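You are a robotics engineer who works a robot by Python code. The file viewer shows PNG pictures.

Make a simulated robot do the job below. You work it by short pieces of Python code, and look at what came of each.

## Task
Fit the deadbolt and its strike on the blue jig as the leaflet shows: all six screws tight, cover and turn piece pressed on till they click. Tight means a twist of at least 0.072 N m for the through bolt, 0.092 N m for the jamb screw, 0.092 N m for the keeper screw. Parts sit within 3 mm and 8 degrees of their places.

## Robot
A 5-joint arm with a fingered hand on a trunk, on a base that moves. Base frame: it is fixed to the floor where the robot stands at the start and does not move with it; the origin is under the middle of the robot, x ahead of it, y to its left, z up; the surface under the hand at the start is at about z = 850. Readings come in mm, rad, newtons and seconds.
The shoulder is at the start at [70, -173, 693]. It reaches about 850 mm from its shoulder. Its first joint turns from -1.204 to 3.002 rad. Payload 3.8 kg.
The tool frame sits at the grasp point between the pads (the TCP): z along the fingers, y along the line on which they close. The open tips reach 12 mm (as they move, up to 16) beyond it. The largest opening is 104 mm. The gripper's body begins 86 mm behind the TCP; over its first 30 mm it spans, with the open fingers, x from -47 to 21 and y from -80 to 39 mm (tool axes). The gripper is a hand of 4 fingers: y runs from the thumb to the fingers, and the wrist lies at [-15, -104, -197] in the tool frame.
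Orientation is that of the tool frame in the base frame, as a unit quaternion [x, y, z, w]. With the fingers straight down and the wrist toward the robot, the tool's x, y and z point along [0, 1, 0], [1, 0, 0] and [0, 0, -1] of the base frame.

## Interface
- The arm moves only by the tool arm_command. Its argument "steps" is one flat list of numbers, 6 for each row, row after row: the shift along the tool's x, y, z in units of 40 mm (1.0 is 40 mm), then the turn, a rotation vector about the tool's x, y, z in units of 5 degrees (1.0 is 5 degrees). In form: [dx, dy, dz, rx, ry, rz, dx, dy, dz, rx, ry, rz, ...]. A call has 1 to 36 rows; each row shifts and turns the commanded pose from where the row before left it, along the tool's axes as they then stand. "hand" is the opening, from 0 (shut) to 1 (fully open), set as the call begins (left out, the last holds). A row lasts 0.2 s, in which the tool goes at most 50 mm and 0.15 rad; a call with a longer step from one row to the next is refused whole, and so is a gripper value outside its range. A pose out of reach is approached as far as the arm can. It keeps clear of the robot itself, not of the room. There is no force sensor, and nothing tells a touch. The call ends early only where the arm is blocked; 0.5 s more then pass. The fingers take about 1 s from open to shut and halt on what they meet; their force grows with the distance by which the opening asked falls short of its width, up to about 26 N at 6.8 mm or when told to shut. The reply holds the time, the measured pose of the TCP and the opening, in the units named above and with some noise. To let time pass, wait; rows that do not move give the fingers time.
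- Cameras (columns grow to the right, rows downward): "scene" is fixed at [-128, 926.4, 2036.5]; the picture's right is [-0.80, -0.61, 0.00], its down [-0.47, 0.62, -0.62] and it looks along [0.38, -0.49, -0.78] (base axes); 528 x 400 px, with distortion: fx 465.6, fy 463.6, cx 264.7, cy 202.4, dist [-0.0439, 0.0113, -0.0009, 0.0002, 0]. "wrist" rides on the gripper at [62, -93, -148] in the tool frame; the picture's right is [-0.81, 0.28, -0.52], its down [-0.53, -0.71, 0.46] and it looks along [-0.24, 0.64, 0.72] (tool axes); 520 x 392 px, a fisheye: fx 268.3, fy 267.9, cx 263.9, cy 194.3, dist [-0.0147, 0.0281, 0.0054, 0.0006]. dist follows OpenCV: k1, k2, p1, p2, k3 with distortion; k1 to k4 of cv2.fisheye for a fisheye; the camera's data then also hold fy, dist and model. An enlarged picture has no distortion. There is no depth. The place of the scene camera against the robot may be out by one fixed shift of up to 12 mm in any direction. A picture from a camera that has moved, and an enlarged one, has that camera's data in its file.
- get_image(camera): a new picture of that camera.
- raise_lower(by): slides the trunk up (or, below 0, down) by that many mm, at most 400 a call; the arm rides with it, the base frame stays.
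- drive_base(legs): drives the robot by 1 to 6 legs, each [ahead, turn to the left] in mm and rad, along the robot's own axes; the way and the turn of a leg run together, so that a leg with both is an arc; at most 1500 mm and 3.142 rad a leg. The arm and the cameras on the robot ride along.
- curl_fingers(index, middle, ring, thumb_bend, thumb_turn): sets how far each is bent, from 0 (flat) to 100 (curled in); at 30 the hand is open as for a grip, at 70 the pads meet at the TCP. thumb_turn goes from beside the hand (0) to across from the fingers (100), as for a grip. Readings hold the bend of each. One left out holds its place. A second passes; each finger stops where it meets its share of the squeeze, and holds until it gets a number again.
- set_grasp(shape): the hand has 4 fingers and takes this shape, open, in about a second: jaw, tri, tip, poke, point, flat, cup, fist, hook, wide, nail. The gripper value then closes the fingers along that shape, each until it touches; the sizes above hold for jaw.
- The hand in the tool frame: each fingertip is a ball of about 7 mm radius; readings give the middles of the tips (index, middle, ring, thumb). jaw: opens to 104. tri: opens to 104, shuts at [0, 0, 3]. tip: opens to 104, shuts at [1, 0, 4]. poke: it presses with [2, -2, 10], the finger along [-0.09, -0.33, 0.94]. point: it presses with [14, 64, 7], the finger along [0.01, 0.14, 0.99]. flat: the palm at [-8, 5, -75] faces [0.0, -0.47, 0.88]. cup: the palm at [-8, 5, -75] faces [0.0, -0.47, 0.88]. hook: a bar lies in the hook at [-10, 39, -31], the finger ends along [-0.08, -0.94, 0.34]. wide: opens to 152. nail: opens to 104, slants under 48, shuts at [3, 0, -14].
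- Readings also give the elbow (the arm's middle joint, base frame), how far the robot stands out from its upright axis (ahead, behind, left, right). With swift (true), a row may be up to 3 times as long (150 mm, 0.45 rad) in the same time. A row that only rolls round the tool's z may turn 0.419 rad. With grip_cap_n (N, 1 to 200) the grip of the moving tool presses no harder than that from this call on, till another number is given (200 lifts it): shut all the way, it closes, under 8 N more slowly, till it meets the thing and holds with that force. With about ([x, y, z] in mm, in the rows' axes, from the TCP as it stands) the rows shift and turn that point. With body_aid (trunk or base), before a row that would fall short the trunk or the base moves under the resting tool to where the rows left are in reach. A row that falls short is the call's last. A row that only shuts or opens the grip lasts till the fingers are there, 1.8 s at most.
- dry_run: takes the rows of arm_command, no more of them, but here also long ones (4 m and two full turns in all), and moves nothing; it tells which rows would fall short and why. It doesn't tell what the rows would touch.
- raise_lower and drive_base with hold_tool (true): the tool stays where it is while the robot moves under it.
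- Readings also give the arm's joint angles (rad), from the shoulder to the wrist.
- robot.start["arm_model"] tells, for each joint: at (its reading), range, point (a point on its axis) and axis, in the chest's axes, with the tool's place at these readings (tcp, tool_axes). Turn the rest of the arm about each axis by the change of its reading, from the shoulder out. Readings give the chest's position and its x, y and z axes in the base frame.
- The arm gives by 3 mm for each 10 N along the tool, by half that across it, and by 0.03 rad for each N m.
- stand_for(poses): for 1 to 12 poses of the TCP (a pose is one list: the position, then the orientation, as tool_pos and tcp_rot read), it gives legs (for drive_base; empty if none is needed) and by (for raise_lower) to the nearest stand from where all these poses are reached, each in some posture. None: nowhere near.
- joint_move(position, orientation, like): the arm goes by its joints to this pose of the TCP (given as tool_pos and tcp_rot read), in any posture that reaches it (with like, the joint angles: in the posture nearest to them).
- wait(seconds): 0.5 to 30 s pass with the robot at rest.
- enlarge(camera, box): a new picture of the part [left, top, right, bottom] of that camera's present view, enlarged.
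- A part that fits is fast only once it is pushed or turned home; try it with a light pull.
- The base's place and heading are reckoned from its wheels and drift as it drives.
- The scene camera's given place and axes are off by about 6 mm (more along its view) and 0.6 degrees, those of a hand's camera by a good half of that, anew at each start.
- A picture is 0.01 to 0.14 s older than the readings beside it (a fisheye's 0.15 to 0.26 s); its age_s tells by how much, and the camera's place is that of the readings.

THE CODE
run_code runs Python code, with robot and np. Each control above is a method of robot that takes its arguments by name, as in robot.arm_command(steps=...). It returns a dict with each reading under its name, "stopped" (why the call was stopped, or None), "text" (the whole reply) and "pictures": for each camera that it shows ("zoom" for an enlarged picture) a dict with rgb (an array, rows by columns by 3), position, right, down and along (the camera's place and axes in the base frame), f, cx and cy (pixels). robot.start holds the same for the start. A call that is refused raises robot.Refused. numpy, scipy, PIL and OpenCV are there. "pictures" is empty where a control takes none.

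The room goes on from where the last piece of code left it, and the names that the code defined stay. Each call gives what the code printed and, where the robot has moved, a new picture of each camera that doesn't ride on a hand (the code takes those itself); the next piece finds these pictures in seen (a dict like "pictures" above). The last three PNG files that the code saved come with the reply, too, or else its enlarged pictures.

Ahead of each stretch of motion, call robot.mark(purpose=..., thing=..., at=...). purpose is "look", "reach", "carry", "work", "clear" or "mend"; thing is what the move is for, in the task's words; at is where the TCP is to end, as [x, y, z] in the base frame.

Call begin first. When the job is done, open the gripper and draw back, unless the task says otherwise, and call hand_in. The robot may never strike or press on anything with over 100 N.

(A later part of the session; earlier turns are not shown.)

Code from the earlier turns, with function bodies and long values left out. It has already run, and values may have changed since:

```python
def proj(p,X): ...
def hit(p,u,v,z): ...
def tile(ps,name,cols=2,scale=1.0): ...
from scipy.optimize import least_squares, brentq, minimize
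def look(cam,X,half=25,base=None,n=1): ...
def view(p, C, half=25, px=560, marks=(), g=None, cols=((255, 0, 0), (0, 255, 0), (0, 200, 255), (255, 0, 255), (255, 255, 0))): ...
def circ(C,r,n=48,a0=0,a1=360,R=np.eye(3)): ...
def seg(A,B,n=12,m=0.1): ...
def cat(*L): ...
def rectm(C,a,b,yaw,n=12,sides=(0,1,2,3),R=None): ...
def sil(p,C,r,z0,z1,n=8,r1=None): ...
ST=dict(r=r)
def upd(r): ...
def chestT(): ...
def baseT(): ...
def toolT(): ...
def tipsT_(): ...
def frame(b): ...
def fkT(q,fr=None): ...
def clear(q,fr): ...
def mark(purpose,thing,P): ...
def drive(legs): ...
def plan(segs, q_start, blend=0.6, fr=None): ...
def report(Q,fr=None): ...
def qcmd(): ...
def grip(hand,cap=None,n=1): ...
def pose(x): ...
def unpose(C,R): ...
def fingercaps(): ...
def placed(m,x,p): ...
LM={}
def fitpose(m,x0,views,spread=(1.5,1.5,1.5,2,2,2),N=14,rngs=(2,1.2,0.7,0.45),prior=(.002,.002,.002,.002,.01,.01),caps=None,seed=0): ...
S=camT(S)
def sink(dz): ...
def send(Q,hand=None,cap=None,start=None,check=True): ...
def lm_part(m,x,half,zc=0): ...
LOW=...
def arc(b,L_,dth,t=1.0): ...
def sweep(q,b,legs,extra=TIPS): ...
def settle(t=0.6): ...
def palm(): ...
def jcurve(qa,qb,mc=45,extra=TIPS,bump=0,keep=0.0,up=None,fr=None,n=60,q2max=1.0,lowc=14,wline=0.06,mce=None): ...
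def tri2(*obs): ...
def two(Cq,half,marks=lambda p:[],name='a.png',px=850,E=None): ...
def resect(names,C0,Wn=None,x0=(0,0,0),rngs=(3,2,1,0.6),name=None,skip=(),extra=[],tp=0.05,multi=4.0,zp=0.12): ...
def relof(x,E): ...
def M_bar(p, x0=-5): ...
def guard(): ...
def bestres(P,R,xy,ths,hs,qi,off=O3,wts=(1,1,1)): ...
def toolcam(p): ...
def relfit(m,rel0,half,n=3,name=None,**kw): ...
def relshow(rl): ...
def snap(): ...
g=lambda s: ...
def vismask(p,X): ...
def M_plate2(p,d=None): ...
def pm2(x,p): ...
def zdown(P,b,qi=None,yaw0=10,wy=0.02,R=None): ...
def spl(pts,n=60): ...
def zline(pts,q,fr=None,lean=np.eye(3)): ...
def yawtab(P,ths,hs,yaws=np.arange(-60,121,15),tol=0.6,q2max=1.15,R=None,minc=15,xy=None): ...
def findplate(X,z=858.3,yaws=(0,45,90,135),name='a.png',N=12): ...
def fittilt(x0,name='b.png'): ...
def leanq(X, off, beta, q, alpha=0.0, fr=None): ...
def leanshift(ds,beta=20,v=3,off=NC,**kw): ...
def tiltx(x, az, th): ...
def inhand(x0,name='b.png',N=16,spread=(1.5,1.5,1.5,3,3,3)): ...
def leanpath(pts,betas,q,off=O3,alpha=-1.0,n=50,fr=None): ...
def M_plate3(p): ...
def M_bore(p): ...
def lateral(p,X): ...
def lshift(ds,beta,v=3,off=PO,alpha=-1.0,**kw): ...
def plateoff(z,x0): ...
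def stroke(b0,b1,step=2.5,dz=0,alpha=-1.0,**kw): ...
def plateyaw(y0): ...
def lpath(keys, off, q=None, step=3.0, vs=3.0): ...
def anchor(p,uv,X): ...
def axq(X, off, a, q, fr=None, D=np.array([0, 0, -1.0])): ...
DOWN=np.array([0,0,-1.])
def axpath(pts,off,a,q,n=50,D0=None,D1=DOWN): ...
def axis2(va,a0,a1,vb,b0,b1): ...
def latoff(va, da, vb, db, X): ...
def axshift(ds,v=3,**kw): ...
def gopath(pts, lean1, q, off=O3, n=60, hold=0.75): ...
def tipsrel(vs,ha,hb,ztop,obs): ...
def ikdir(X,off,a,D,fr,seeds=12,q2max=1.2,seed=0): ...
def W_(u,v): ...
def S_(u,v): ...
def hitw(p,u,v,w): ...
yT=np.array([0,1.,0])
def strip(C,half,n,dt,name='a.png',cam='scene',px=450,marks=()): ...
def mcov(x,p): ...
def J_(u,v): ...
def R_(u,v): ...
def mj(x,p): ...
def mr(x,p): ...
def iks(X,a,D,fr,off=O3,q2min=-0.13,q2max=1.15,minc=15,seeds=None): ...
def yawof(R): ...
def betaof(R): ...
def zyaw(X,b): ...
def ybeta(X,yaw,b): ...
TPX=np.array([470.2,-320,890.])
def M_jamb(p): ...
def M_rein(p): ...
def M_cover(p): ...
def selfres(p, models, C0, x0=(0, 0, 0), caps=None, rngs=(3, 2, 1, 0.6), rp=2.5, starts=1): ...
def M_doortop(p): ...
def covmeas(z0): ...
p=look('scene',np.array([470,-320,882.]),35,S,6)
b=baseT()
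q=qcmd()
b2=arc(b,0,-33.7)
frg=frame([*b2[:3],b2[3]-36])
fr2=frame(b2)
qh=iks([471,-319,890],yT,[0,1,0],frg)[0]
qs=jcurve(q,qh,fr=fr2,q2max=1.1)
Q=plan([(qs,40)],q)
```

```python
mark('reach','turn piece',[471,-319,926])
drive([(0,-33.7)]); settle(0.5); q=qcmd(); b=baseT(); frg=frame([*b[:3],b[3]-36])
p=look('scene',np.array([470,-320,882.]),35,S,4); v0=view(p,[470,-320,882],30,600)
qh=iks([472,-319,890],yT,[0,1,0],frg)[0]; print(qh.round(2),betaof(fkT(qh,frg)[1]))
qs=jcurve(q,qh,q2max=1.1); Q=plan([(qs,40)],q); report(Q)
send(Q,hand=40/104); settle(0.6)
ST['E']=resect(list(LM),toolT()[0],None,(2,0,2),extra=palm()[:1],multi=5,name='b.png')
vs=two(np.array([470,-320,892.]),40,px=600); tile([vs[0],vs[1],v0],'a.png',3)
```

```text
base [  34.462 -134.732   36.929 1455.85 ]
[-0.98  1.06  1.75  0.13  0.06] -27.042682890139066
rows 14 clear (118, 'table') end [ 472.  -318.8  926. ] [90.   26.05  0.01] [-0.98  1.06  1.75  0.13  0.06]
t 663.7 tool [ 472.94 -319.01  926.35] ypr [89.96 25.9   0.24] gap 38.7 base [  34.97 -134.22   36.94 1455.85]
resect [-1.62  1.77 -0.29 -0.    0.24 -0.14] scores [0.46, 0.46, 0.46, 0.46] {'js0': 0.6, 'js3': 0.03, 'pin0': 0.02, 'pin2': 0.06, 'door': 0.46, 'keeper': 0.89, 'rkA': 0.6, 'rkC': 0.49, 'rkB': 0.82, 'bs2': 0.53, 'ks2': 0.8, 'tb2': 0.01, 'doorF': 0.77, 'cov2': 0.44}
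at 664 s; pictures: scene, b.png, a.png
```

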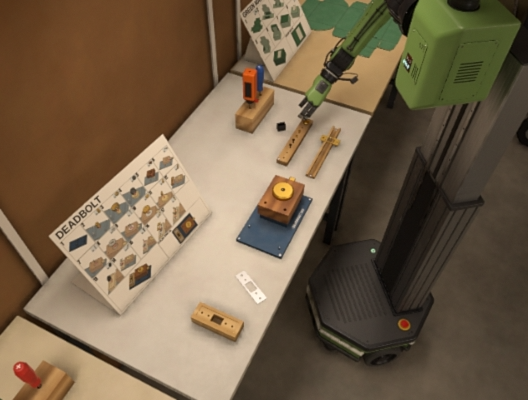

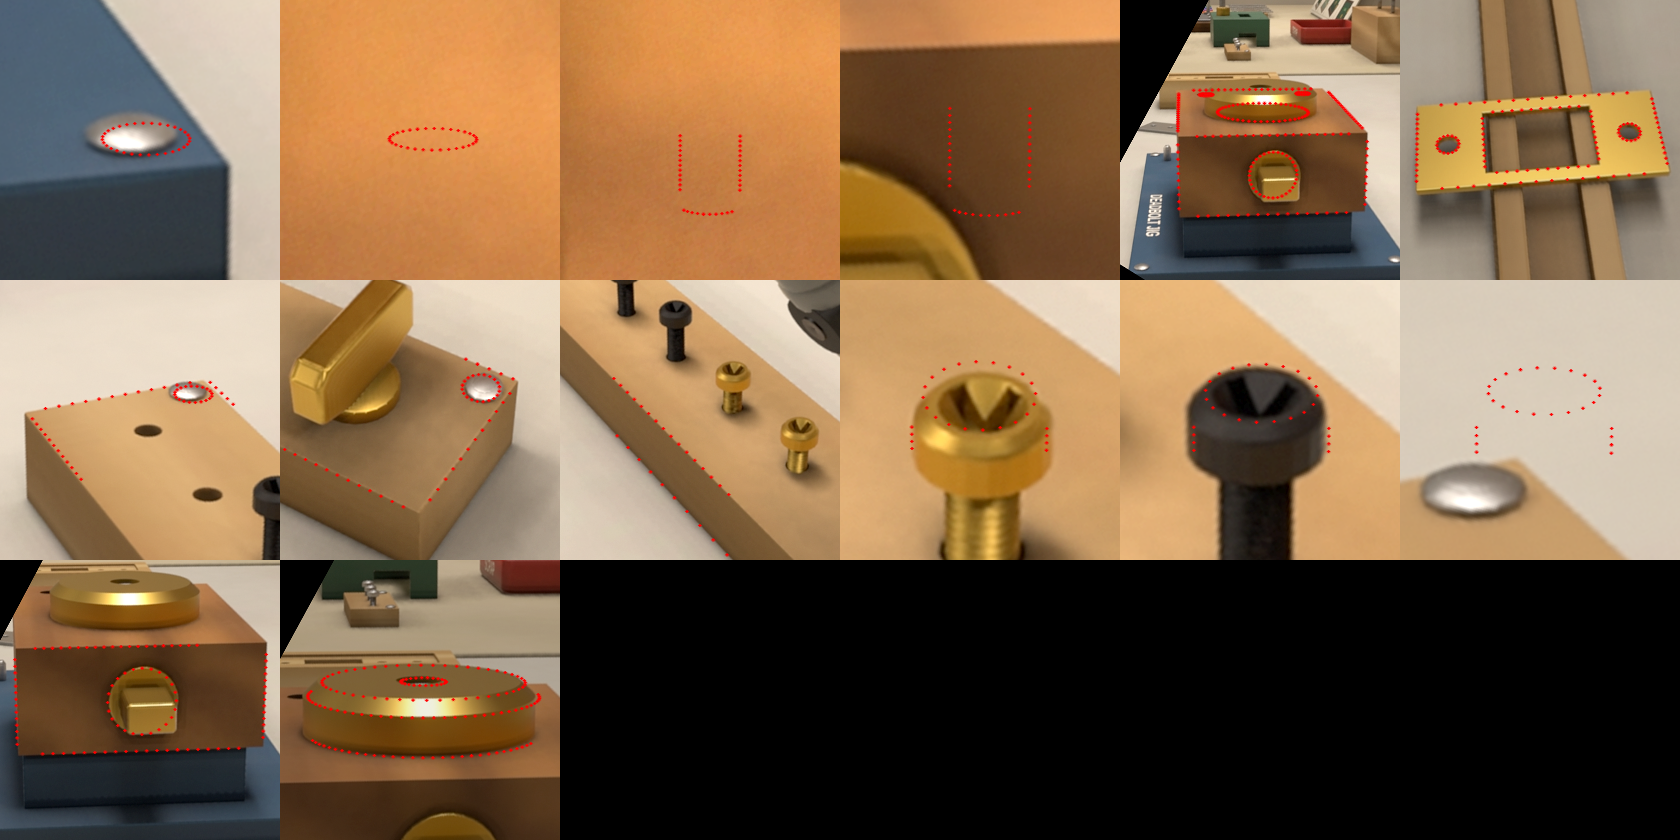

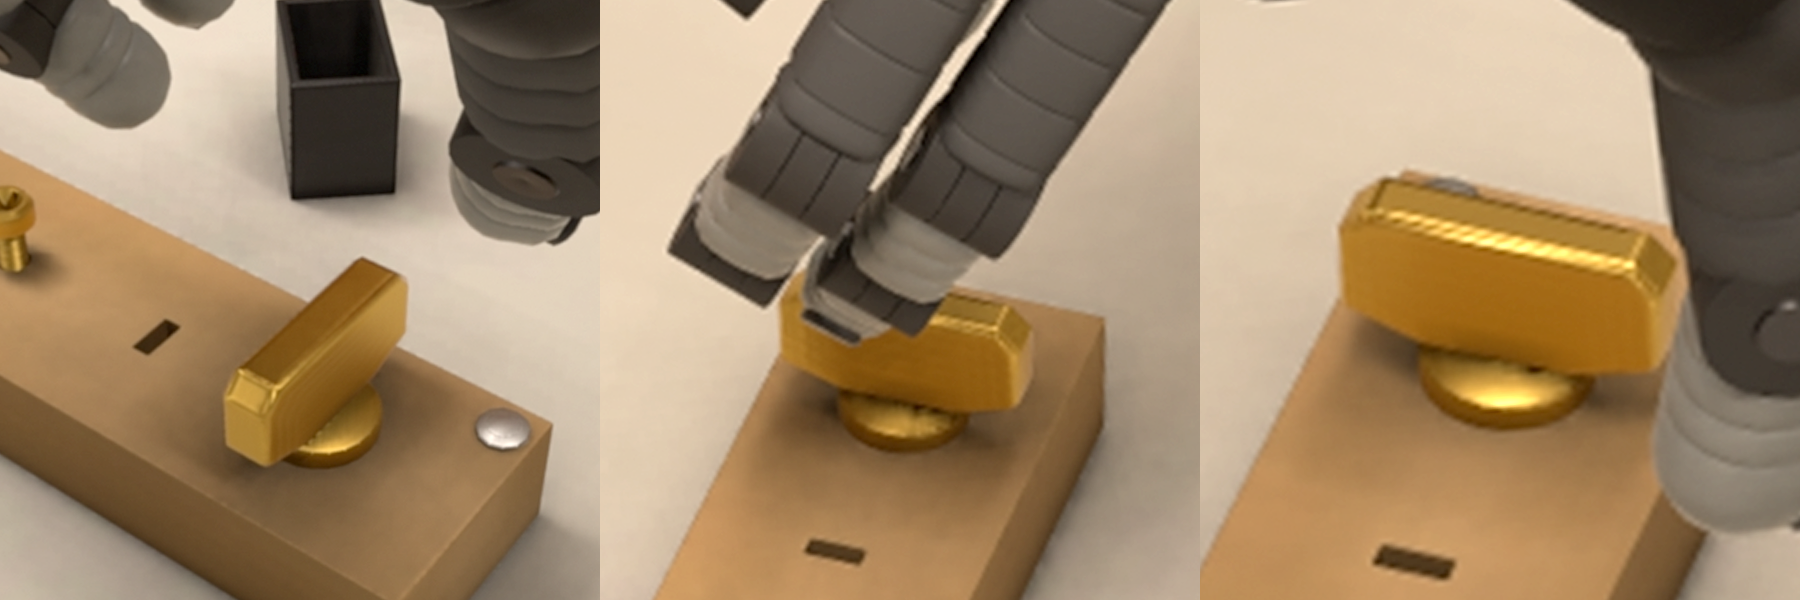

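```python
for k in ('tb2',): LM.pop(k,None)
pw=look('wrist',np.array([470,-312,880.]),55,None,3)
pwf,E=selfres(pw,[LM['rkC']['m'],LM['bs2']['m']],[470,-319,880],(-1.6,1.8,-0.3),starts=4)
vw=view(pwf,[470,-319,883],28,900,marks=[pwf['lm']]); v0=view(p,[470,-319,883],28,900); tile([vw,v0],'a.png',2)
```

```text
selfres [-1.39  2.03 -0.77  0.01  0.01 -0.07] score 0.58 n 77
at 664 s; pictures: a.png
```

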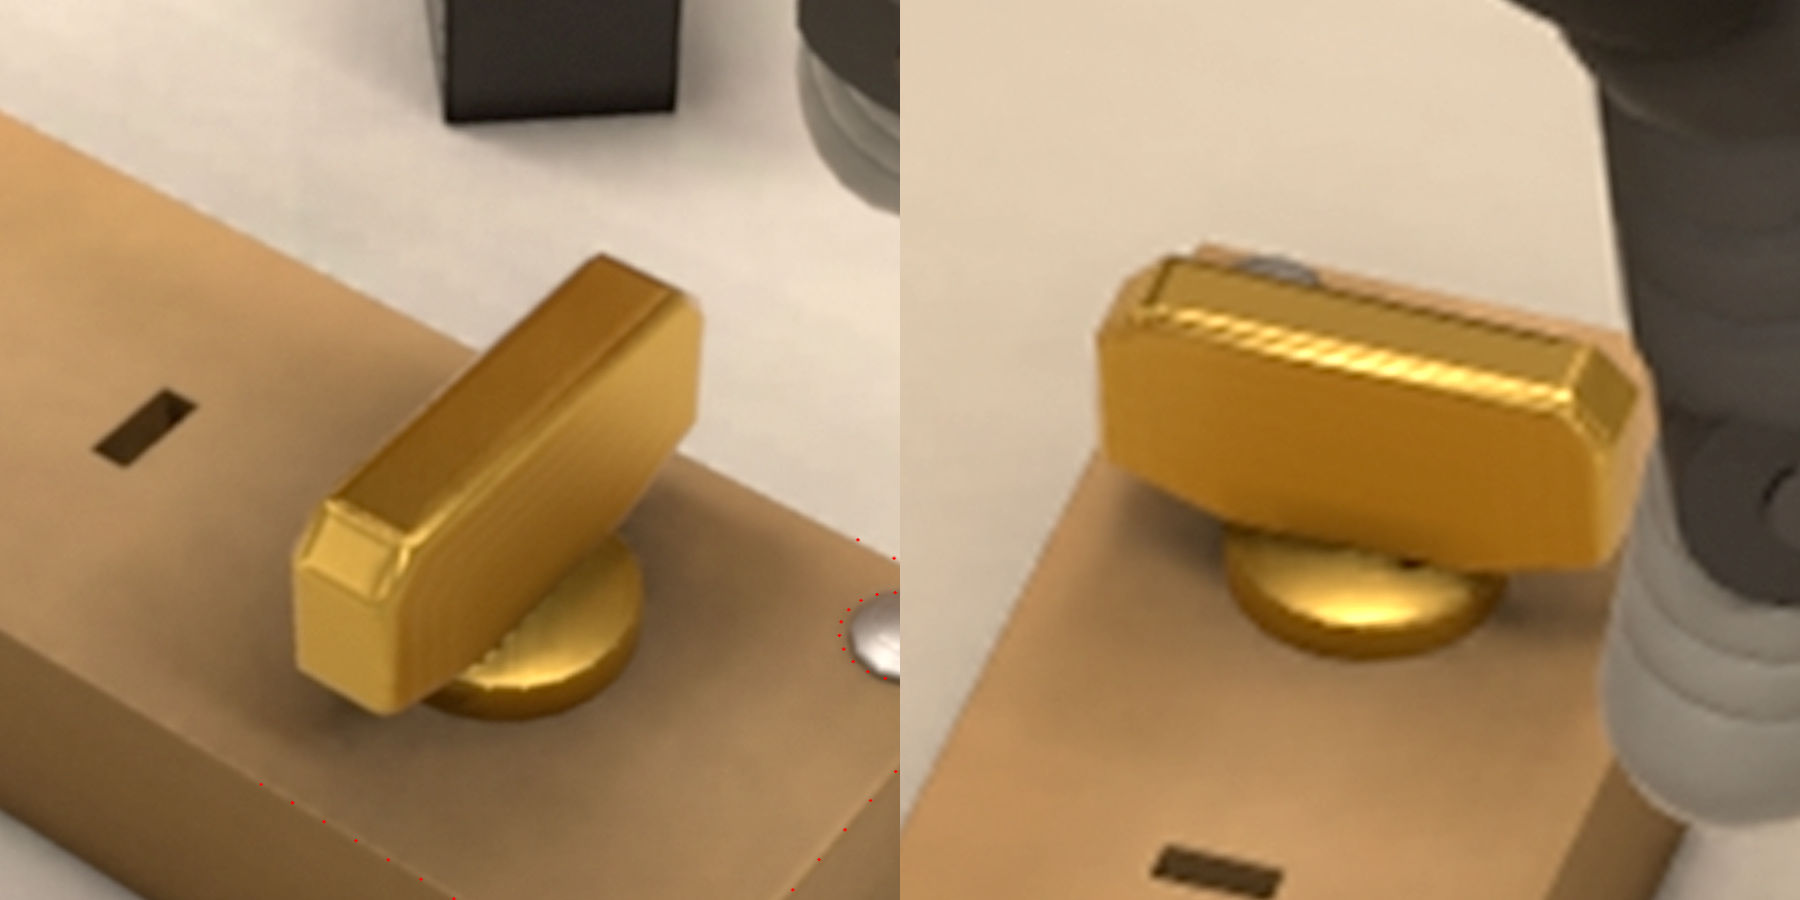

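```python
SL=hit(v0,317,872,869.5); print(SL,hit(vw,146,428,869.5)); vw2=anchor(vw,(146,428),SL)
cs=[]
for a_,b_ in (((601,256),(250,305)),((668,289),(272,263)),((335,497),(668,390)),((407,533),(688,346))):
    X,e=tri2((vw2,a_),(v0,b_)); cs.append(X); print(X.round(1),np.round(e[0],2))
cs=np.array(cs); print(cs.mean(0),np.degrees(np.arctan2(*((cs[0]+cs[1]-cs[2]-cs[3])[[1,0]]))))
print('flange',hit(v0,467,572,869.5),hit(v0,467,660,869.5),hit(v0,326,568,870.5),hit(v0,610,578,870.5))
print('low corner',tri2((vw2,(297,668)),(v0,(698,566))))
print(tipsT_()-E[1][:3])
```

```text
[ 470.236 -293.315  869.5  ] [ 470.402 -292.719  869.5  ]
[ 483.8 -320.9  889.8] 0.14
[ 484.  -325.7  889.3] 0.25
[ 456.6 -321.   890. ] 0.19
[ 456.9 -326.   889.6] 0.31
[ 470.315 -323.4    889.672] 0.4354576705366509
flange [ 470.156 -323.009  869.5  ] [ 467.569 -315.076  869.5  ] [ 478.31  -319.542  870.5  ] [ 461.12  -324.157  870.5  ]
low corner (array([ 454.018, -319.911,  876.947]), [np.float64(0.006912610431812174), np.float64(0.0069126104316371275)])
[[ 469.219 -294.083  919.928]
 [ 484.026 -294.536  927.65 ]
 [ 471.709 -328.593  987.367]
 [ 475.885 -349.209  924.089]]
at 664 s; pictures: none, as the robot has not moved
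```

```python
TP0=np.array([470.25,-323.3,869.5]); ST['E']=E
upd(robot.set_grasp(shape='tip'))
PB=np.array([1.0,0,3.8])
q=qcmd(); Pc,Rc_=ST['cmd']; P,R=toolT(); print(Pc,P)
Xg=TP0+[0,0,13.8]+E[1][:3]*[1,1,0]
# arm: the pinch point over the paddle, same height; trunk does the rest
Xn=Pc+Rc_@PB; print(Xn,Xg)
qs=axpath([[Xg[0],Xg[1],Xn[2]]],PB,yT,q,n=6,D1=np.array([0,1.,0])); 
send(np.array(qs[1::2]),hand=24/104); sink(Xn[2]-Xg[2]-14); settle(0.6); print(betaof(toolT()[1]),ST['r']['fingertips'],baseT())
tp=tipsT_()-E[1][:3]; print(tp[[0,3]])
vs=two(np.array([470,-323,890.]),36,marks=lambda p:[tp[[0,3]]],px=900)
```

```text
[ 472.256 -318.524  926.296] [ 472.84  -318.988  926.35 ]
[ 473.092 -318.524  922.457] [ 468.864 -321.274  883.3  ]
t 669.3 tool [ 468.63 -322.74  926.55] ypr [89.82 24.92 -0.13] gap 35.0 base [  34.95 -134.32   36.94 1455.85]
t 670.5 tool [ 468.73 -322.25  901.85] ypr [89.82 25.02 -0.15] gap 24.7 base [  35.72 -133.55   36.94 1431.45]
-25.776551656346317 [[-0.1, 18.2, 4.0], [-8.5, -3.8, -46.5], [-25.0, -7.4, -54.9], [0.1, -20.3, 3.2]] [  34.931 -133.397   36.937 1430.95 ]
[[ 472.255 -304.809  896.341]
 [ 471.598 -343.307  897.012]]
at 671 s; pictures: scene, a.png
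```

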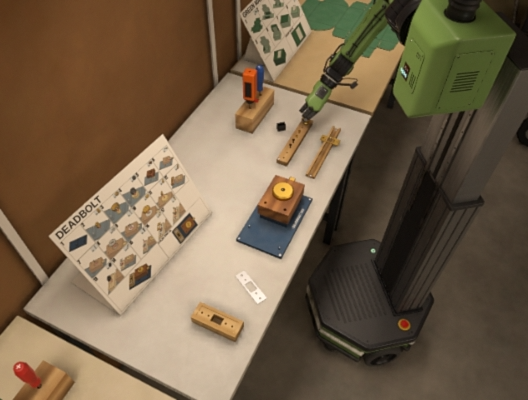

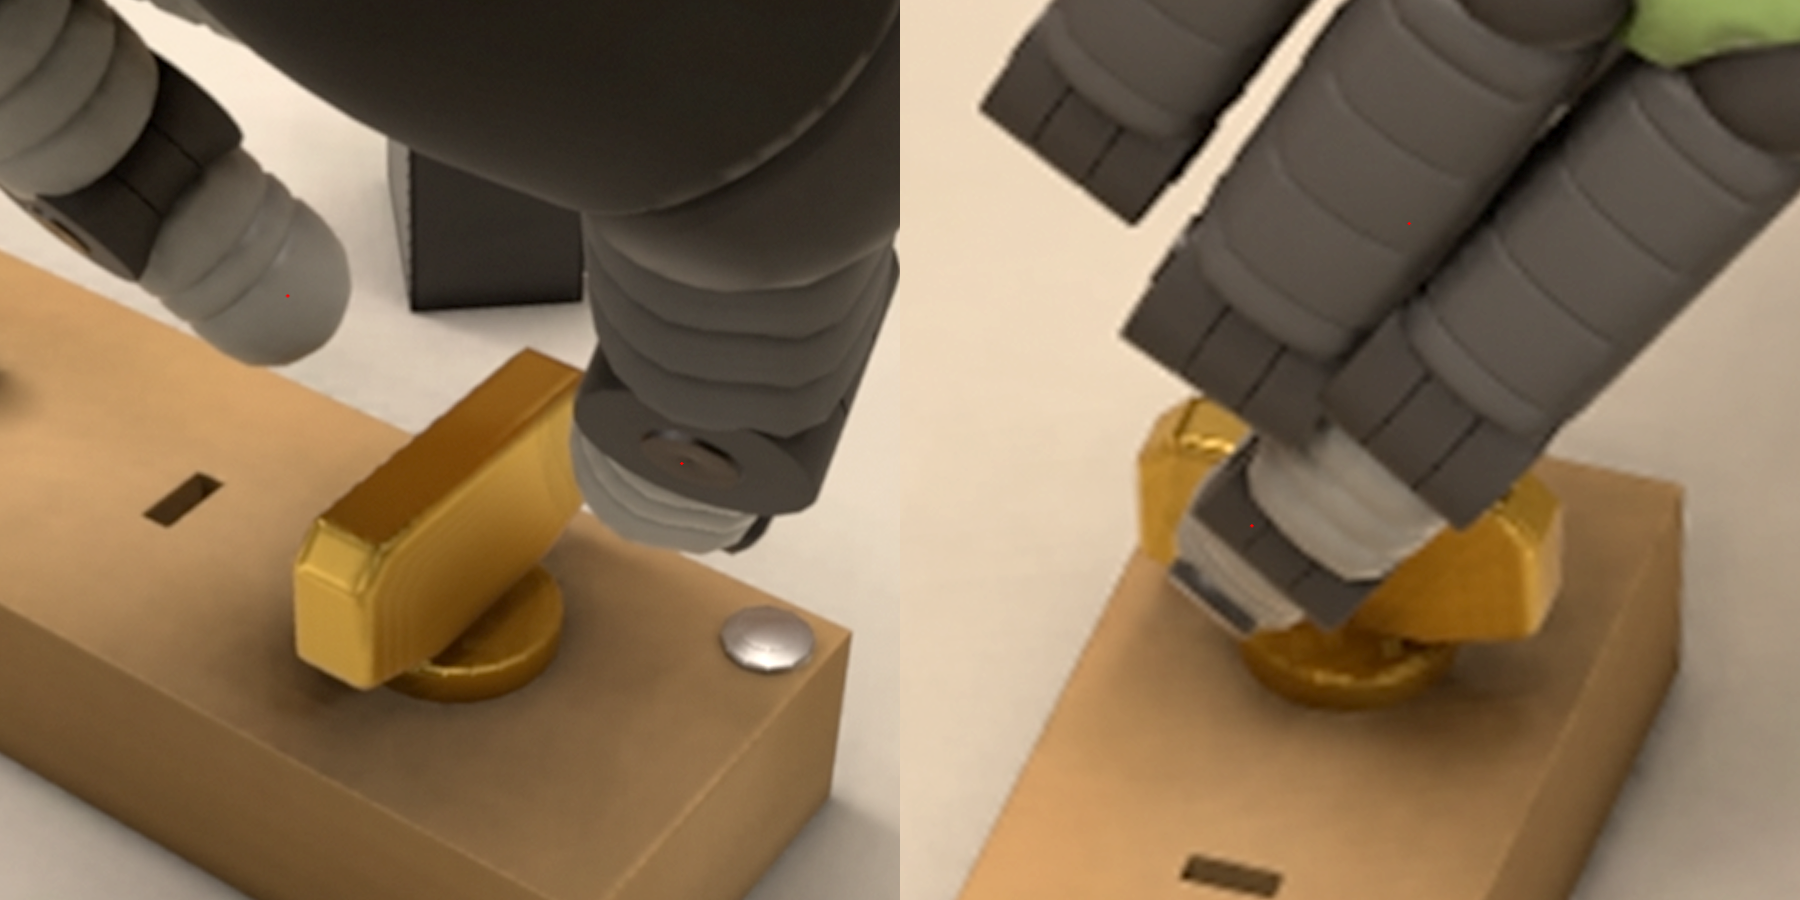

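```python
va,vb=vs; va=anchor(va,(183,499),SL)
I,e=tri2((va,(268,285)),(vb,(364,532))); print(I.round(2),e)
Th=hit(va,672,462,I[2]+0.7); print(Th.round(2))
```

```text
[ 471.04 -304.1   896.65] [np.float64(0.10214057332220854), np.float64(0.1021405733222295)]
[ 469.93 -343.87  897.35]
at 671 s; pictures: none, as the robot has not moved
```

```python
sink(13.0); grip(0,cap=7); settle(0.6); print(ST['r']['finger_gap'],ST['r']['fingertips'])
mark('carry','turn piece',ST['cmd'][0]+[0,0,38])
sink(-38); settle(0.6); print(ST['r']['finger_gap'],ST['r']['fingertips'])
vs=two(np.array([470,-323,900.]),42,px=900)
```

```text
t 672.0 tool [ 470.   -320.97  888.15] ypr [89.82 24.92 -0.13] gap 24.7 base [  35.15 -132.83   36.94 1417.75]
t 673.7 tool [ 470.   -320.97  888.05] ypr [89.82 24.92 -0.13] gap 4.3 base [  35.24 -132.85   36.94 1417.75]
[[2.2, 8.0, 3.9], [-8.7, -3.1, -53.5], [-24.3, -7.0, -61.0], [-0.1, -10.5, 2.5]] [68.0, 96.0, 99.0, 68.0, 100.0]
4.5 [[2.2, 8.0, 3.9], [-9.4, -4.2, -56.9], [-24.6, -6.2, -63.9], [-0.1, -10.5, 2.5]]
t 675.4 tool [ 467.9  -321.78  925.55] ypr [89.82 24.92 -0.13] gap 4.4 base [  36.19 -134.77   36.93 1457.45]
4.4 [[2.2, 8.0, 3.9], [-9.6, -2.1, -59.3], [-25.1, -3.9, -65.3], [-0.1, -10.5, 2.5]]
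at 676 s; pictures: scene, a.png
```

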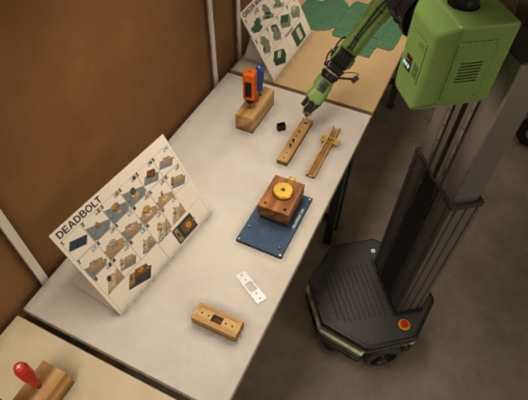

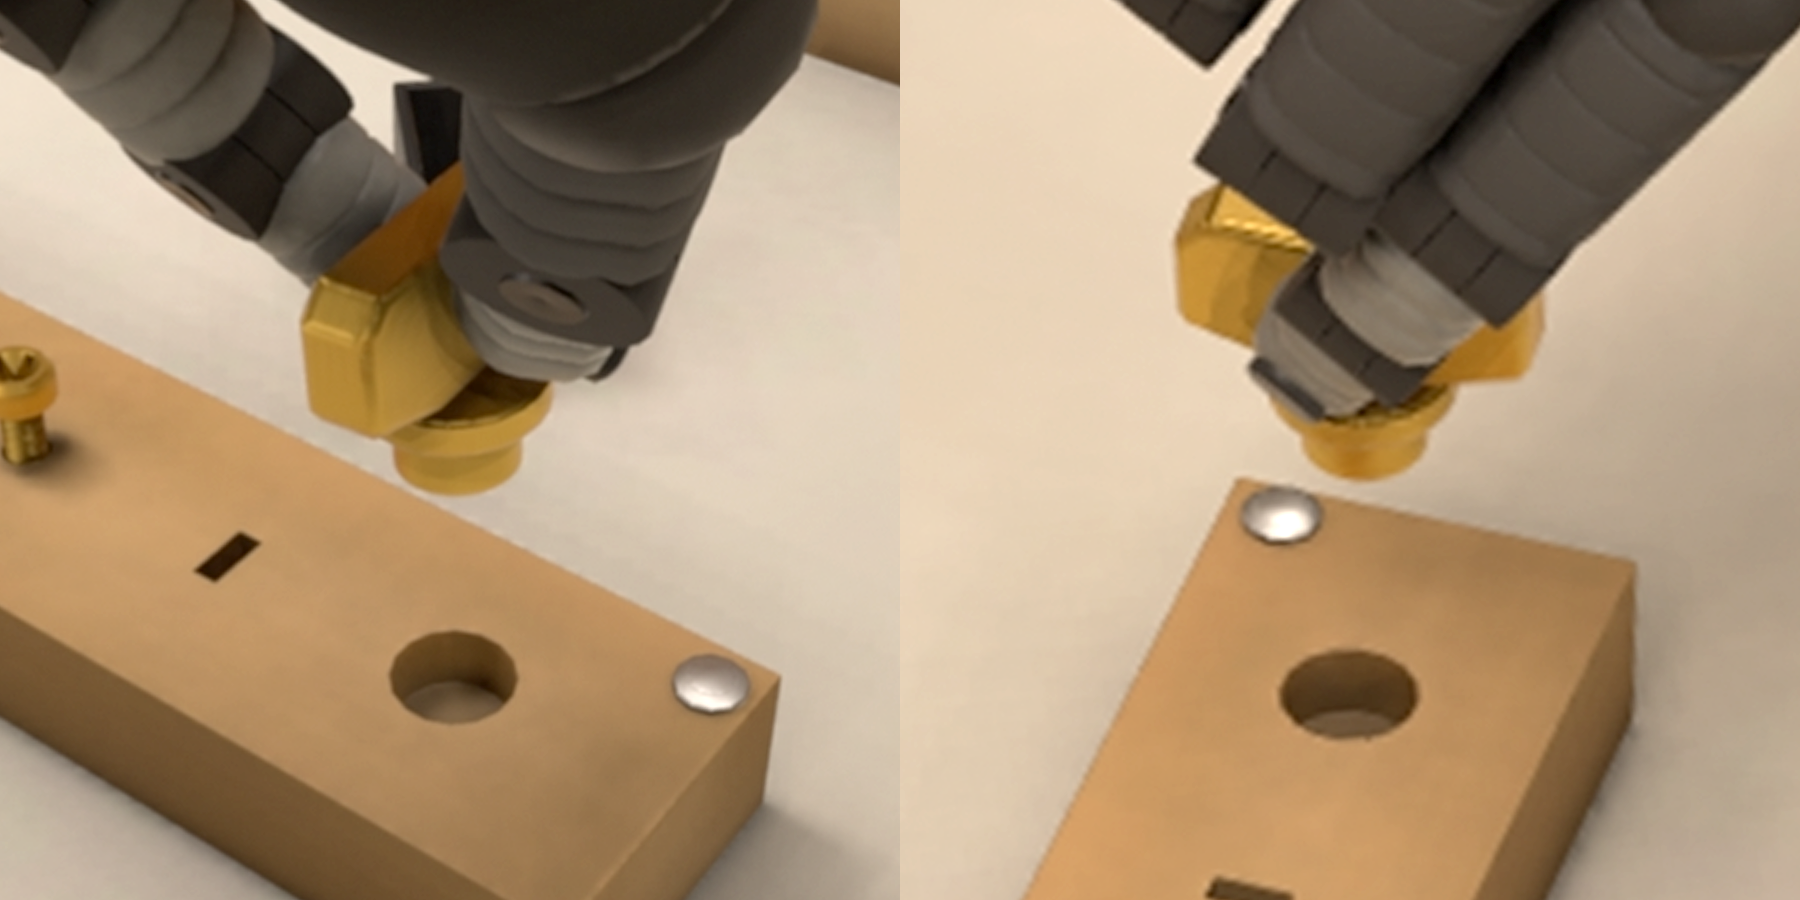

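```python
def pnp(obs,x0,w=None):
    # obs: list of (view, model point, uv)
    def f(x):
        C,R=pose(x); return np.concatenate([(proj(p,C+R@np.array(m,float))[0]-uv)*np.linalg.norm(C-p['position'])/p['f'] for p,m,uv in obs])
    s=least_squares(f,np.array(x0,float),loss='soft_l1',f_scale=0.3); print('pnp',s.x.round(2),'res',f(s.x).round(1)); return s.x
va,vb=vs; HT=hit(vb,449,694,869.5); print(HT); va=anchor(va,(454,677),HT)
print(tri2((va,(458,453)),(vb,(463,441))))
obs=[(va,(0,0,-6.5),(458,453)),(vb,(0,0,-6.5),(463,441)),(va,(-16.25,3.4,7.4),(310,413)),(vb,(-16.25,3.4,7.4),(624,374)),(va,(-16.25,-3.4,7.4),(372,436)),(vb,(16.25,3.4,7.4),(281,317)),(va,(-13.6,2.5,20.2),(325,273)),(va,(-13.6,-2.5,20.2),(379,292)),(vb,(13.6,2.5,20.2),(312,215)),(vb,(13.6,-2.5,20.2),(325,187))]
x=pnp(obs,[469,-323,907,0,0,0])
def M_turn(p):
    az=np.degrees(np.arctan2(p['position'][1],p['position'][0])); s=np.sign(p['position'])
    o=[circ([0,0,-6.5],5.85,20,az-80,az+80),sil(p,[0,0,0],5.85,-6.5,-3.5,4),circ([0,0,0],8.7,22,az-85,az+85),rectm([0,0,20.2],27.2,5.2,0,8)]
    o+=[seg([s[0]*16.3,-s[1]*3.5,7.6],[s[0]*16.3,-s[1]*3.5,17],6),seg([-s[0]*16.3,s[1]*3.5,7.6],[-s[0]*16.3,s[1]*3.5,17],6),seg([s[0]*16.3,-3.3,7.3],[s[0]*16.3,3.3,7.3],4)]
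    return cat(*o)
tile([view(p,[469,-323,912],26,900,marks=[placed(M_turn,x,p)[0]]) for p in (va,vb)],'a.png',2)
```

```text
[ 470.112 -323.191  869.5  ]
(array([ 469.213, -324.009,  900.721]), [np.float64(0.2964649700995534), np.float64(0.2964649700995361)])
pnp [ 468.85 -323.74  908.02    2.53   -2.78    0.99] res [-0.4 -0.1  0.3 -0.8 -0.1 -0.  -0.3  0.1  0.2  0.3  0.2  0.2  0.1  0.2 -0.2  0.1 -0.4 -0.  -0.2 -0.7]
at 676 s; pictures: a.png
```

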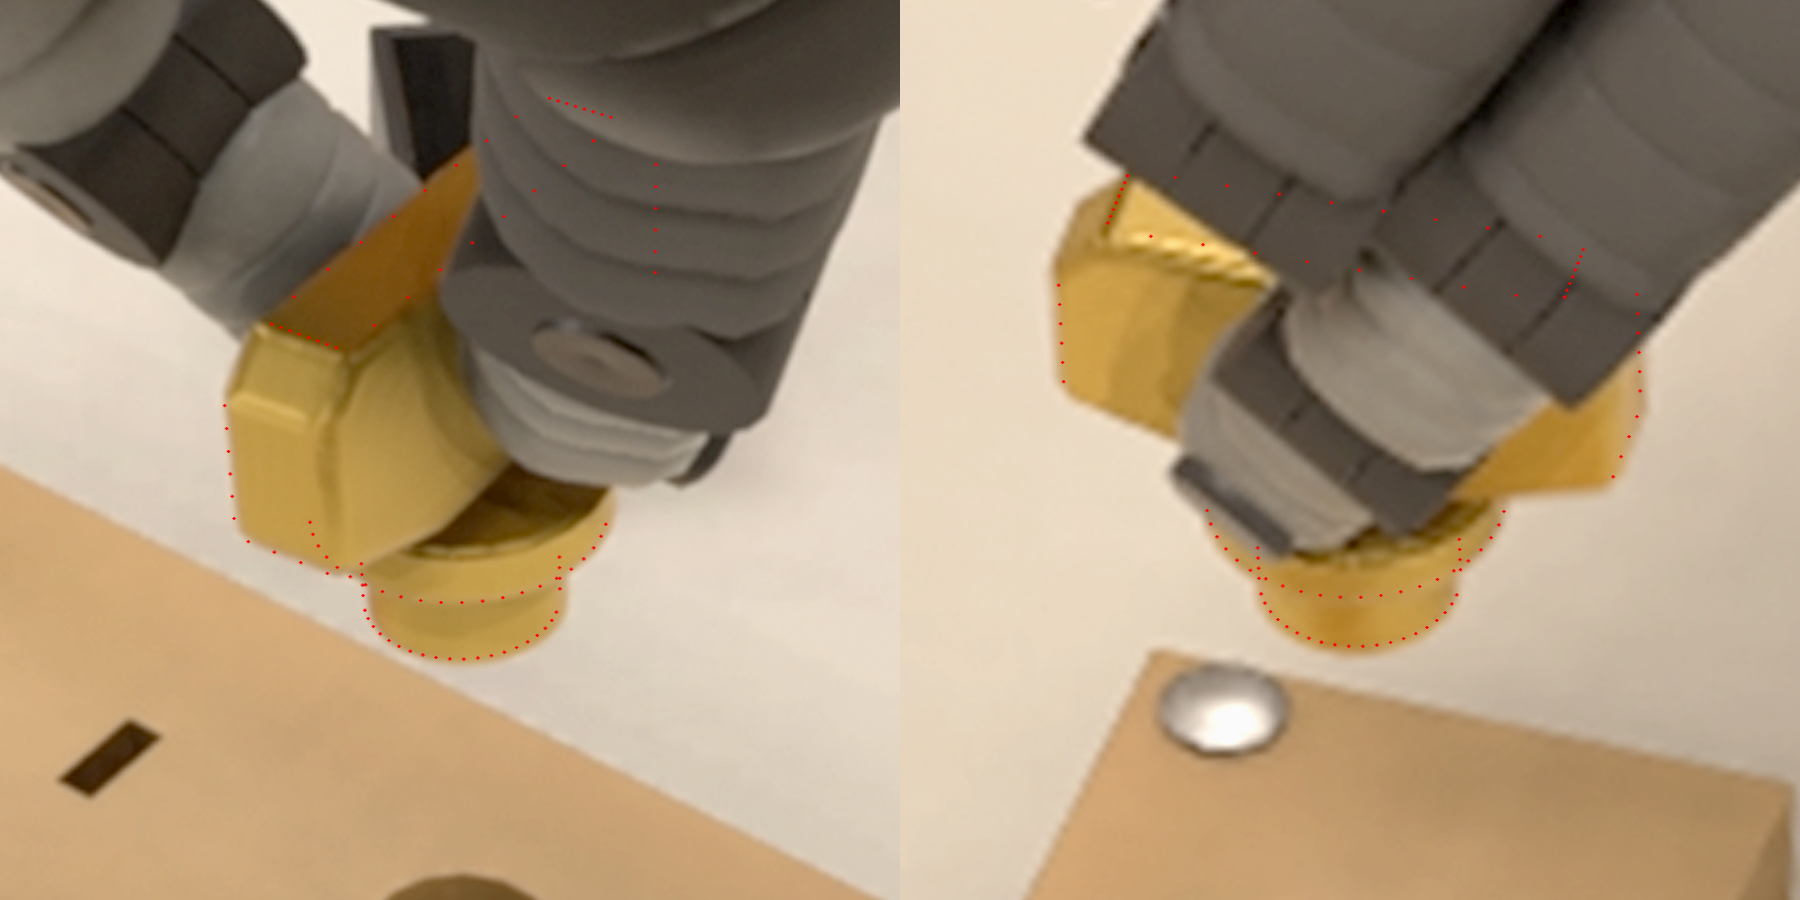

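```python
def M_turn(p):
    az=np.degrees(np.arctan2(p['position'][1],p['position'][0])); s=np.sign(p['position'])
    o=[circ([0,0,-7],6.05,20,az-80,az+80),sil(p,[0,0,0],6.05,-7,-4,4),circ([0,0,0],8.9,22,az-85,az+85),rectm([0,0,20.1],27.2,5.2,0,8)]
    o+=[seg([s[0]*16.3,-s[1]*3.6,7.6],[s[0]*16.3,-s[1]*3.6,17],6),seg([-s[0]*16.3,s[1]*3.6,7.6],[-s[0]*16.3,s[1]*3.6,17],6),seg([s[0]*16.3,-3.3,7.3],[s[0]*16.3,3.3,7.3],4)]
    return cat(*o)
Pc,Rc_=ST['cmd']; C,Rp=pose(x); Rrel=Rc_.T@Rp; crel=(C+E[1][:3]-Pc)@Rc_; a=-Rrel[:,2]; off=crel; print(a,off)
def partyaw(q,fr): Rp=fkT(q,fr)[1]@Rrel; return np.degrees(np.arctan2(Rp[1,0],Rp[0,0]))
b=baseT()
for th in (58,60,62,64,66,68,70):
    fr=frame([b[0],b[1],th,b[3]]); s=iks([391,72,950],a,DOWN,fr,off=off); print(th,s and (s[0].round(2),round(partyaw(s[0],fr),1)))
ps=look('scene',np.array([391,72,944.]),14,S,8); vt=view(ps,[391,72,944],10,800); tile([vt],'a.png',1)
```

```text
[ 0.448 -0.049  0.892] [ 8.786 -0.436 16.754]
58 (array([-0.47,  0.05,  2.16, -0.87, -0.6 ]), np.float64(-1.2))
60 (array([-0.49,  0.1 ,  2.17, -0.86, -0.54]), np.float64(-0.1))
62 (array([-0.52,  0.15,  2.18, -0.85, -0.48]), np.float64(1.1))
64 (array([-0.55,  0.21,  2.19, -0.83, -0.42]), np.float64(2.5))
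66 (array([-0.58,  0.27,  2.19, -0.81, -0.35]), np.float64(4.1))
68 (array([-0.61,  0.33,  2.2 , -0.78, -0.29]), np.float64(6.1))
70 (array([-0.65,  0.4 ,  2.2 , -0.74, -0.23]), np.float64(8.5))
at 676 s; pictures: a.png
```

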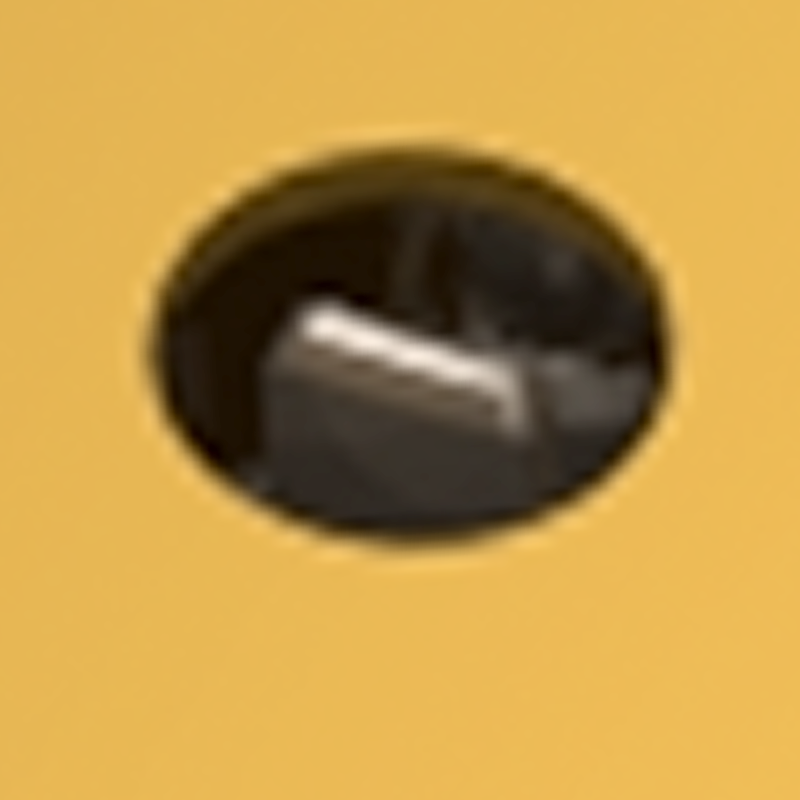

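```python
e0,e1=hit(vt,315,323,944),hit(vt,505,383,944); print(e0,e1,np.degrees(np.arctan2(*(e0-e1)[[1,0]])),'hole',hit(vt,412,345,945.8))
e0,e1=hit(vt,285,362,943.3),hit(vt,520,432,943.3); print(e0,e1,np.degrees(np.arctan2(*(e0-e1)[[1,0]])))
THD=62.0; b2=arc(b,0,THD-b[2]); fr2=frame(b2); q=qcmd()
qd=iks([392,72,978],a,DOWN,fr2,off=off)[0]; print(qd.round(2),fkT(qd)[0])
qs=jcurve(q,qd,keep=25,up=-a,q2max=1.1,bump=15); Q=plan([(qs,32)],q); report(Q)
print(np.array([np.r_[fkT(x_)[0]+fkT(x_)[1]@off,np.degrees(np.arccos(-(fkT(x_)[1]@a)[2])),x_] for x_ in Q]).round(2))
sweep(qd,b,[(0,THD-b[2])],extra=[(0,25,0,14),(0,-25,0,12),(12,0,22,9)])
```

```text
[393.876  70.407 944.   ] [388.731  70.549 944.   ] -1.5904209498755544 hole [390.799  71.651 945.8  ]
[394.331  71.316 943.3  ] [388.018  71.362 943.3  ] -0.41561427856959743
[-0.51  0.17  2.28 -0.95 -0.45] [445.939 -98.665 996.828]
rows 10 clear (122, 'table') end [445.9 -98.7 996.8] [62.42 24.05 -9.41] [-0.51  0.17  2.28 -0.95 -0.45]
[[ 467.73 -312.97  909.95    2.71   -0.99    1.06    1.78    0.09    0.07]
 [ 465.95 -291.    917.57    2.63   -0.97    1.03    1.86   -0.02    0.08]
 [ 463.02 -264.32  928.16    2.36   -0.93    0.98    1.96   -0.17    0.08]
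 [ 459.93 -238.03  939.84    2.03   -0.88    0.89    2.06   -0.33    0.06]
 [ 457.04 -212.99  951.11    1.86   -0.82    0.77    2.15   -0.49    0.  ]
 [ 453.88 -187.16  961.12    1.64   -0.75    0.63    2.21   -0.64   -0.08]
 [ 450.35 -159.36  968.87    1.08   -0.67    0.47    2.26   -0.77   -0.18]
 [ 447.39 -131.    974.01    0.41   -0.59    0.32    2.28   -0.87   -0.31]
 [ 445.84 -107.3   977.16    0.1    -0.53    0.21    2.28   -0.93   -0.41]
 [ 445.86  -98.08  977.91    0.02   -0.51    0.17    2.28   -0.95   -0.45]]
sweep (187, 'table') low 16 end [  36.  -134.5   62.  1457.4]
at 676 s; pictures: scene
```

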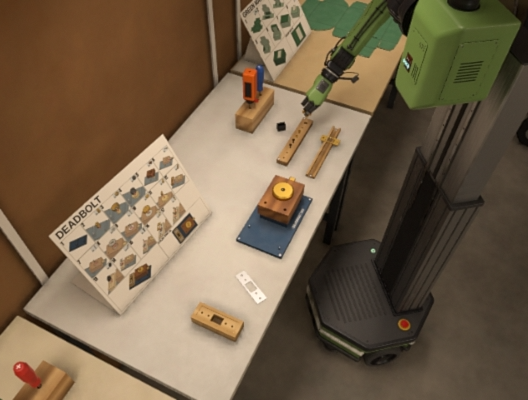

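```python
THD=60.0; b2=arc(b,0,THD-b[2]); fr2=frame(b2)
qd=iks([392,72,975],a,DOWN,fr2,off=off)[0]
qs=jcurve(q,qd,keep=25,up=-a,q2max=1.1,bump=15); Q=plan([(qs,32)],q)
mark('carry','turn piece',fkT(qd,fr2)[0])
send(Q); drive([(0,THD-b[2])]); settle(0.5); q=qcmd(); Pc,Rc_=ST['cmd']; print(Pc+Rc_@off,ST['r']['finger_gap'],ST['r']['fingertips'])
pw=look('wrist',np.array([391,75,950.]),95,None,3); ps=look('scene',np.array([391,72,965.]),45,S,6)
pwf,E2=selfres(pw,[M_doortop,LM['cov2']['m']],[391,72,945],(1,0,1),starts=8); ST['E']=E2
C=Pc+Rc_@off-E2[1][:3]; Rp=Rc_@Rrel; x0=unpose(C,Rp); print(np.round(x0,2))
x=fitpose(M_turn,x0,[pwf,ps],spread=(1.2,1.2,1.2,2,2,2),N=16,caps=fingercaps())
tile([view(p,[391,72,968],40,900,marks=[ST['mod'](p)[0],LM['cov2']['m'](p)[0]]) for p in (pwf,ps)],'a.png',2)
```

```text
t 678.5 tool [444.45 -83.93 993.95] ypr [63.51 24.35 -9.03] gap 4.4 base [  35.4  -133.59   36.94 1457.05]
base [  35.755 -133.867   60.155 1457.05 ]
[392.17   74.141 974.423] 4.0 [[2.2, 8.0, 3.9], [-9.6, -2.1, -59.3], [-25.1, -3.9, -65.3], [0.4, -10.7, 3.7]]
selfres [-0.01  0.28 -0.38 -0.03 -0.04  0.11] score 0.69 n 264
[392.18  73.86 974.81  -0.2   -0.01  -0.19]
  score 0.616 [391.72  72.69 975.    -2.07   0.58  -0.75]
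  score 0.616 [391.73  72.66 974.99  -2.17   0.56  -0.78]
  score 0.616 [391.73  72.69 975.    -2.02   0.49  -0.79]
at 681 s; pictures: scene, a.png
```

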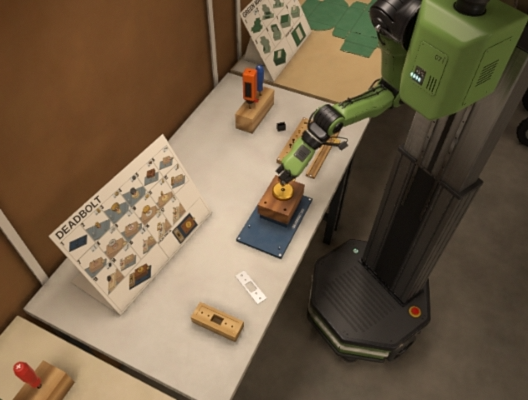

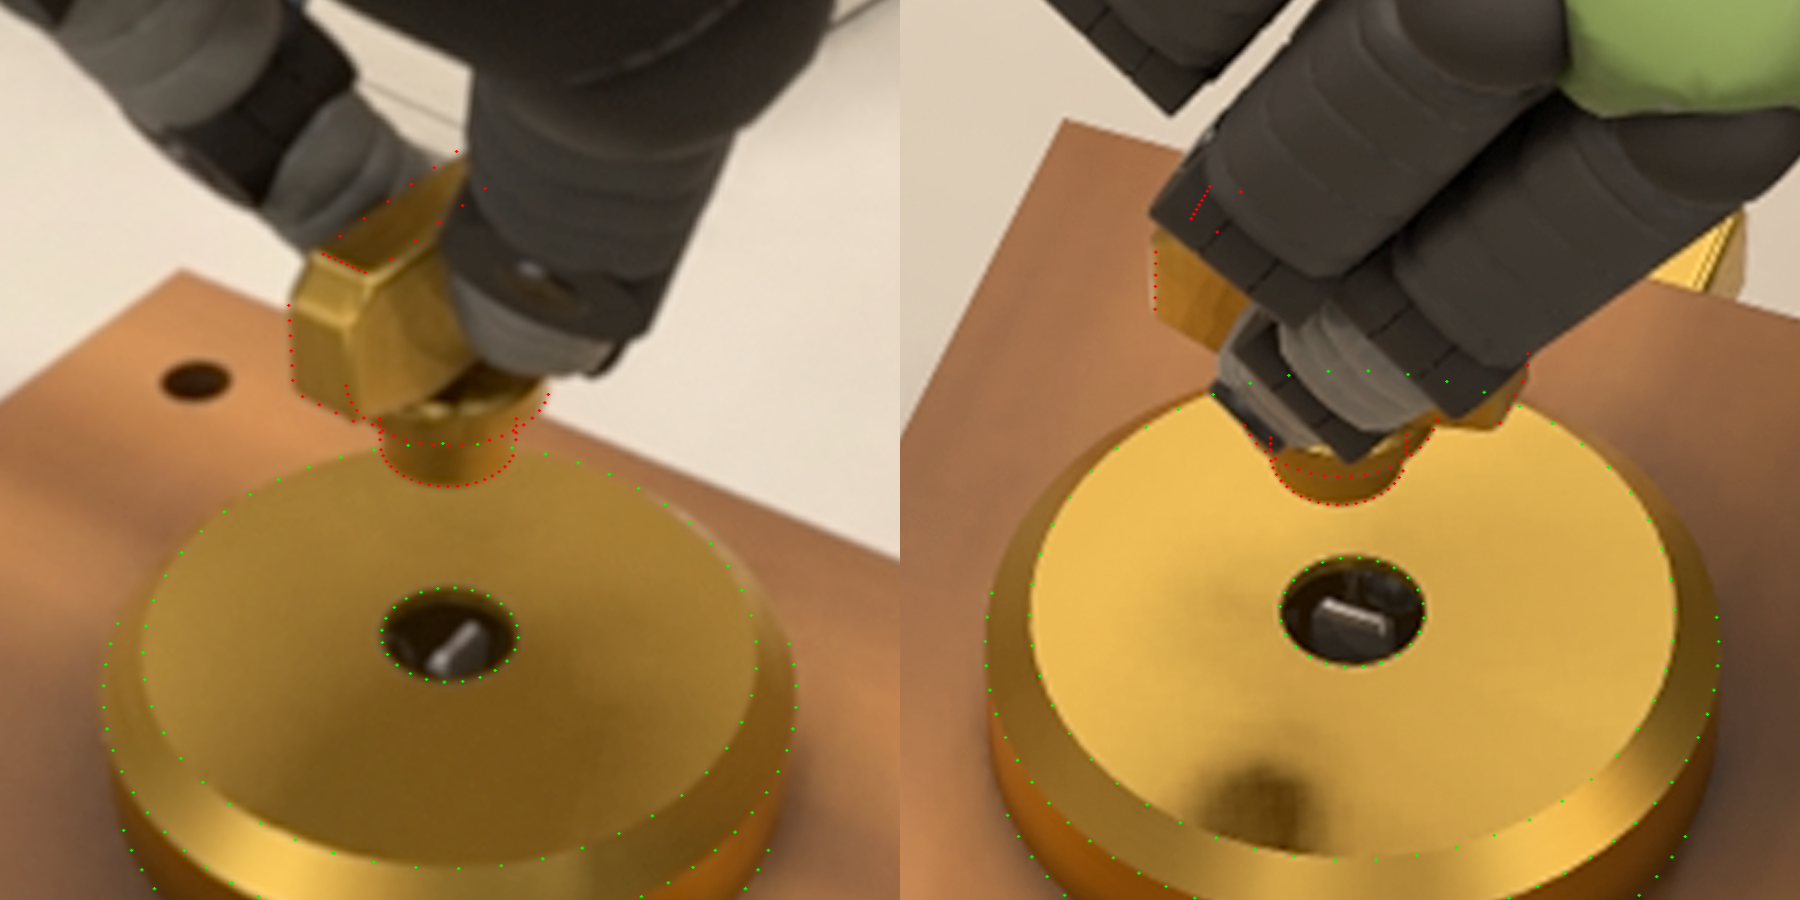

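```python
vq=[view(p,[391,72,968],40,900) for p in (pwf,ps)]; print('tail top',tri2((vq[0],(455,647)),(vq[1],(454,613))))
C,Rp=pose(x); Rrel=Rc_.T@Rp; off=(C-Pc)@Rc_; a=-Rrel[:,2]
HC=np.array([390.8,71.55,945.8])
qs=axpath([HC+[0.2,0.2,15],HC+[0,0,8.7]],off,a,q,n=16); Q=plan([(qs,9)],q); report(Q); print(partyaw(Q[-1],chestT()))
send(Q); settle(0.5)
vs=two(np.array([390.8,71.7,952]),18,px=800)
```

```text
tail top (array([390.81 ,  71.11 , 944.567]), [np.float64(0.14262065302105564), np.float64(0.1426206530209836)])
rows 3 clear (164, 'table') end [391.7  72.7 972.8] [86.48 25.31  0.61] [-0.48  0.11  2.19 -0.9  -0.53]
-2.3930270344290347
t 681.8 tool [393.12  72.18 972.45] ypr [86.17 25.32  0.81] gap 4.0 base [  35.74 -133.46   60.11 1457.05]
at 682 s; pictures: scene, a.png
```

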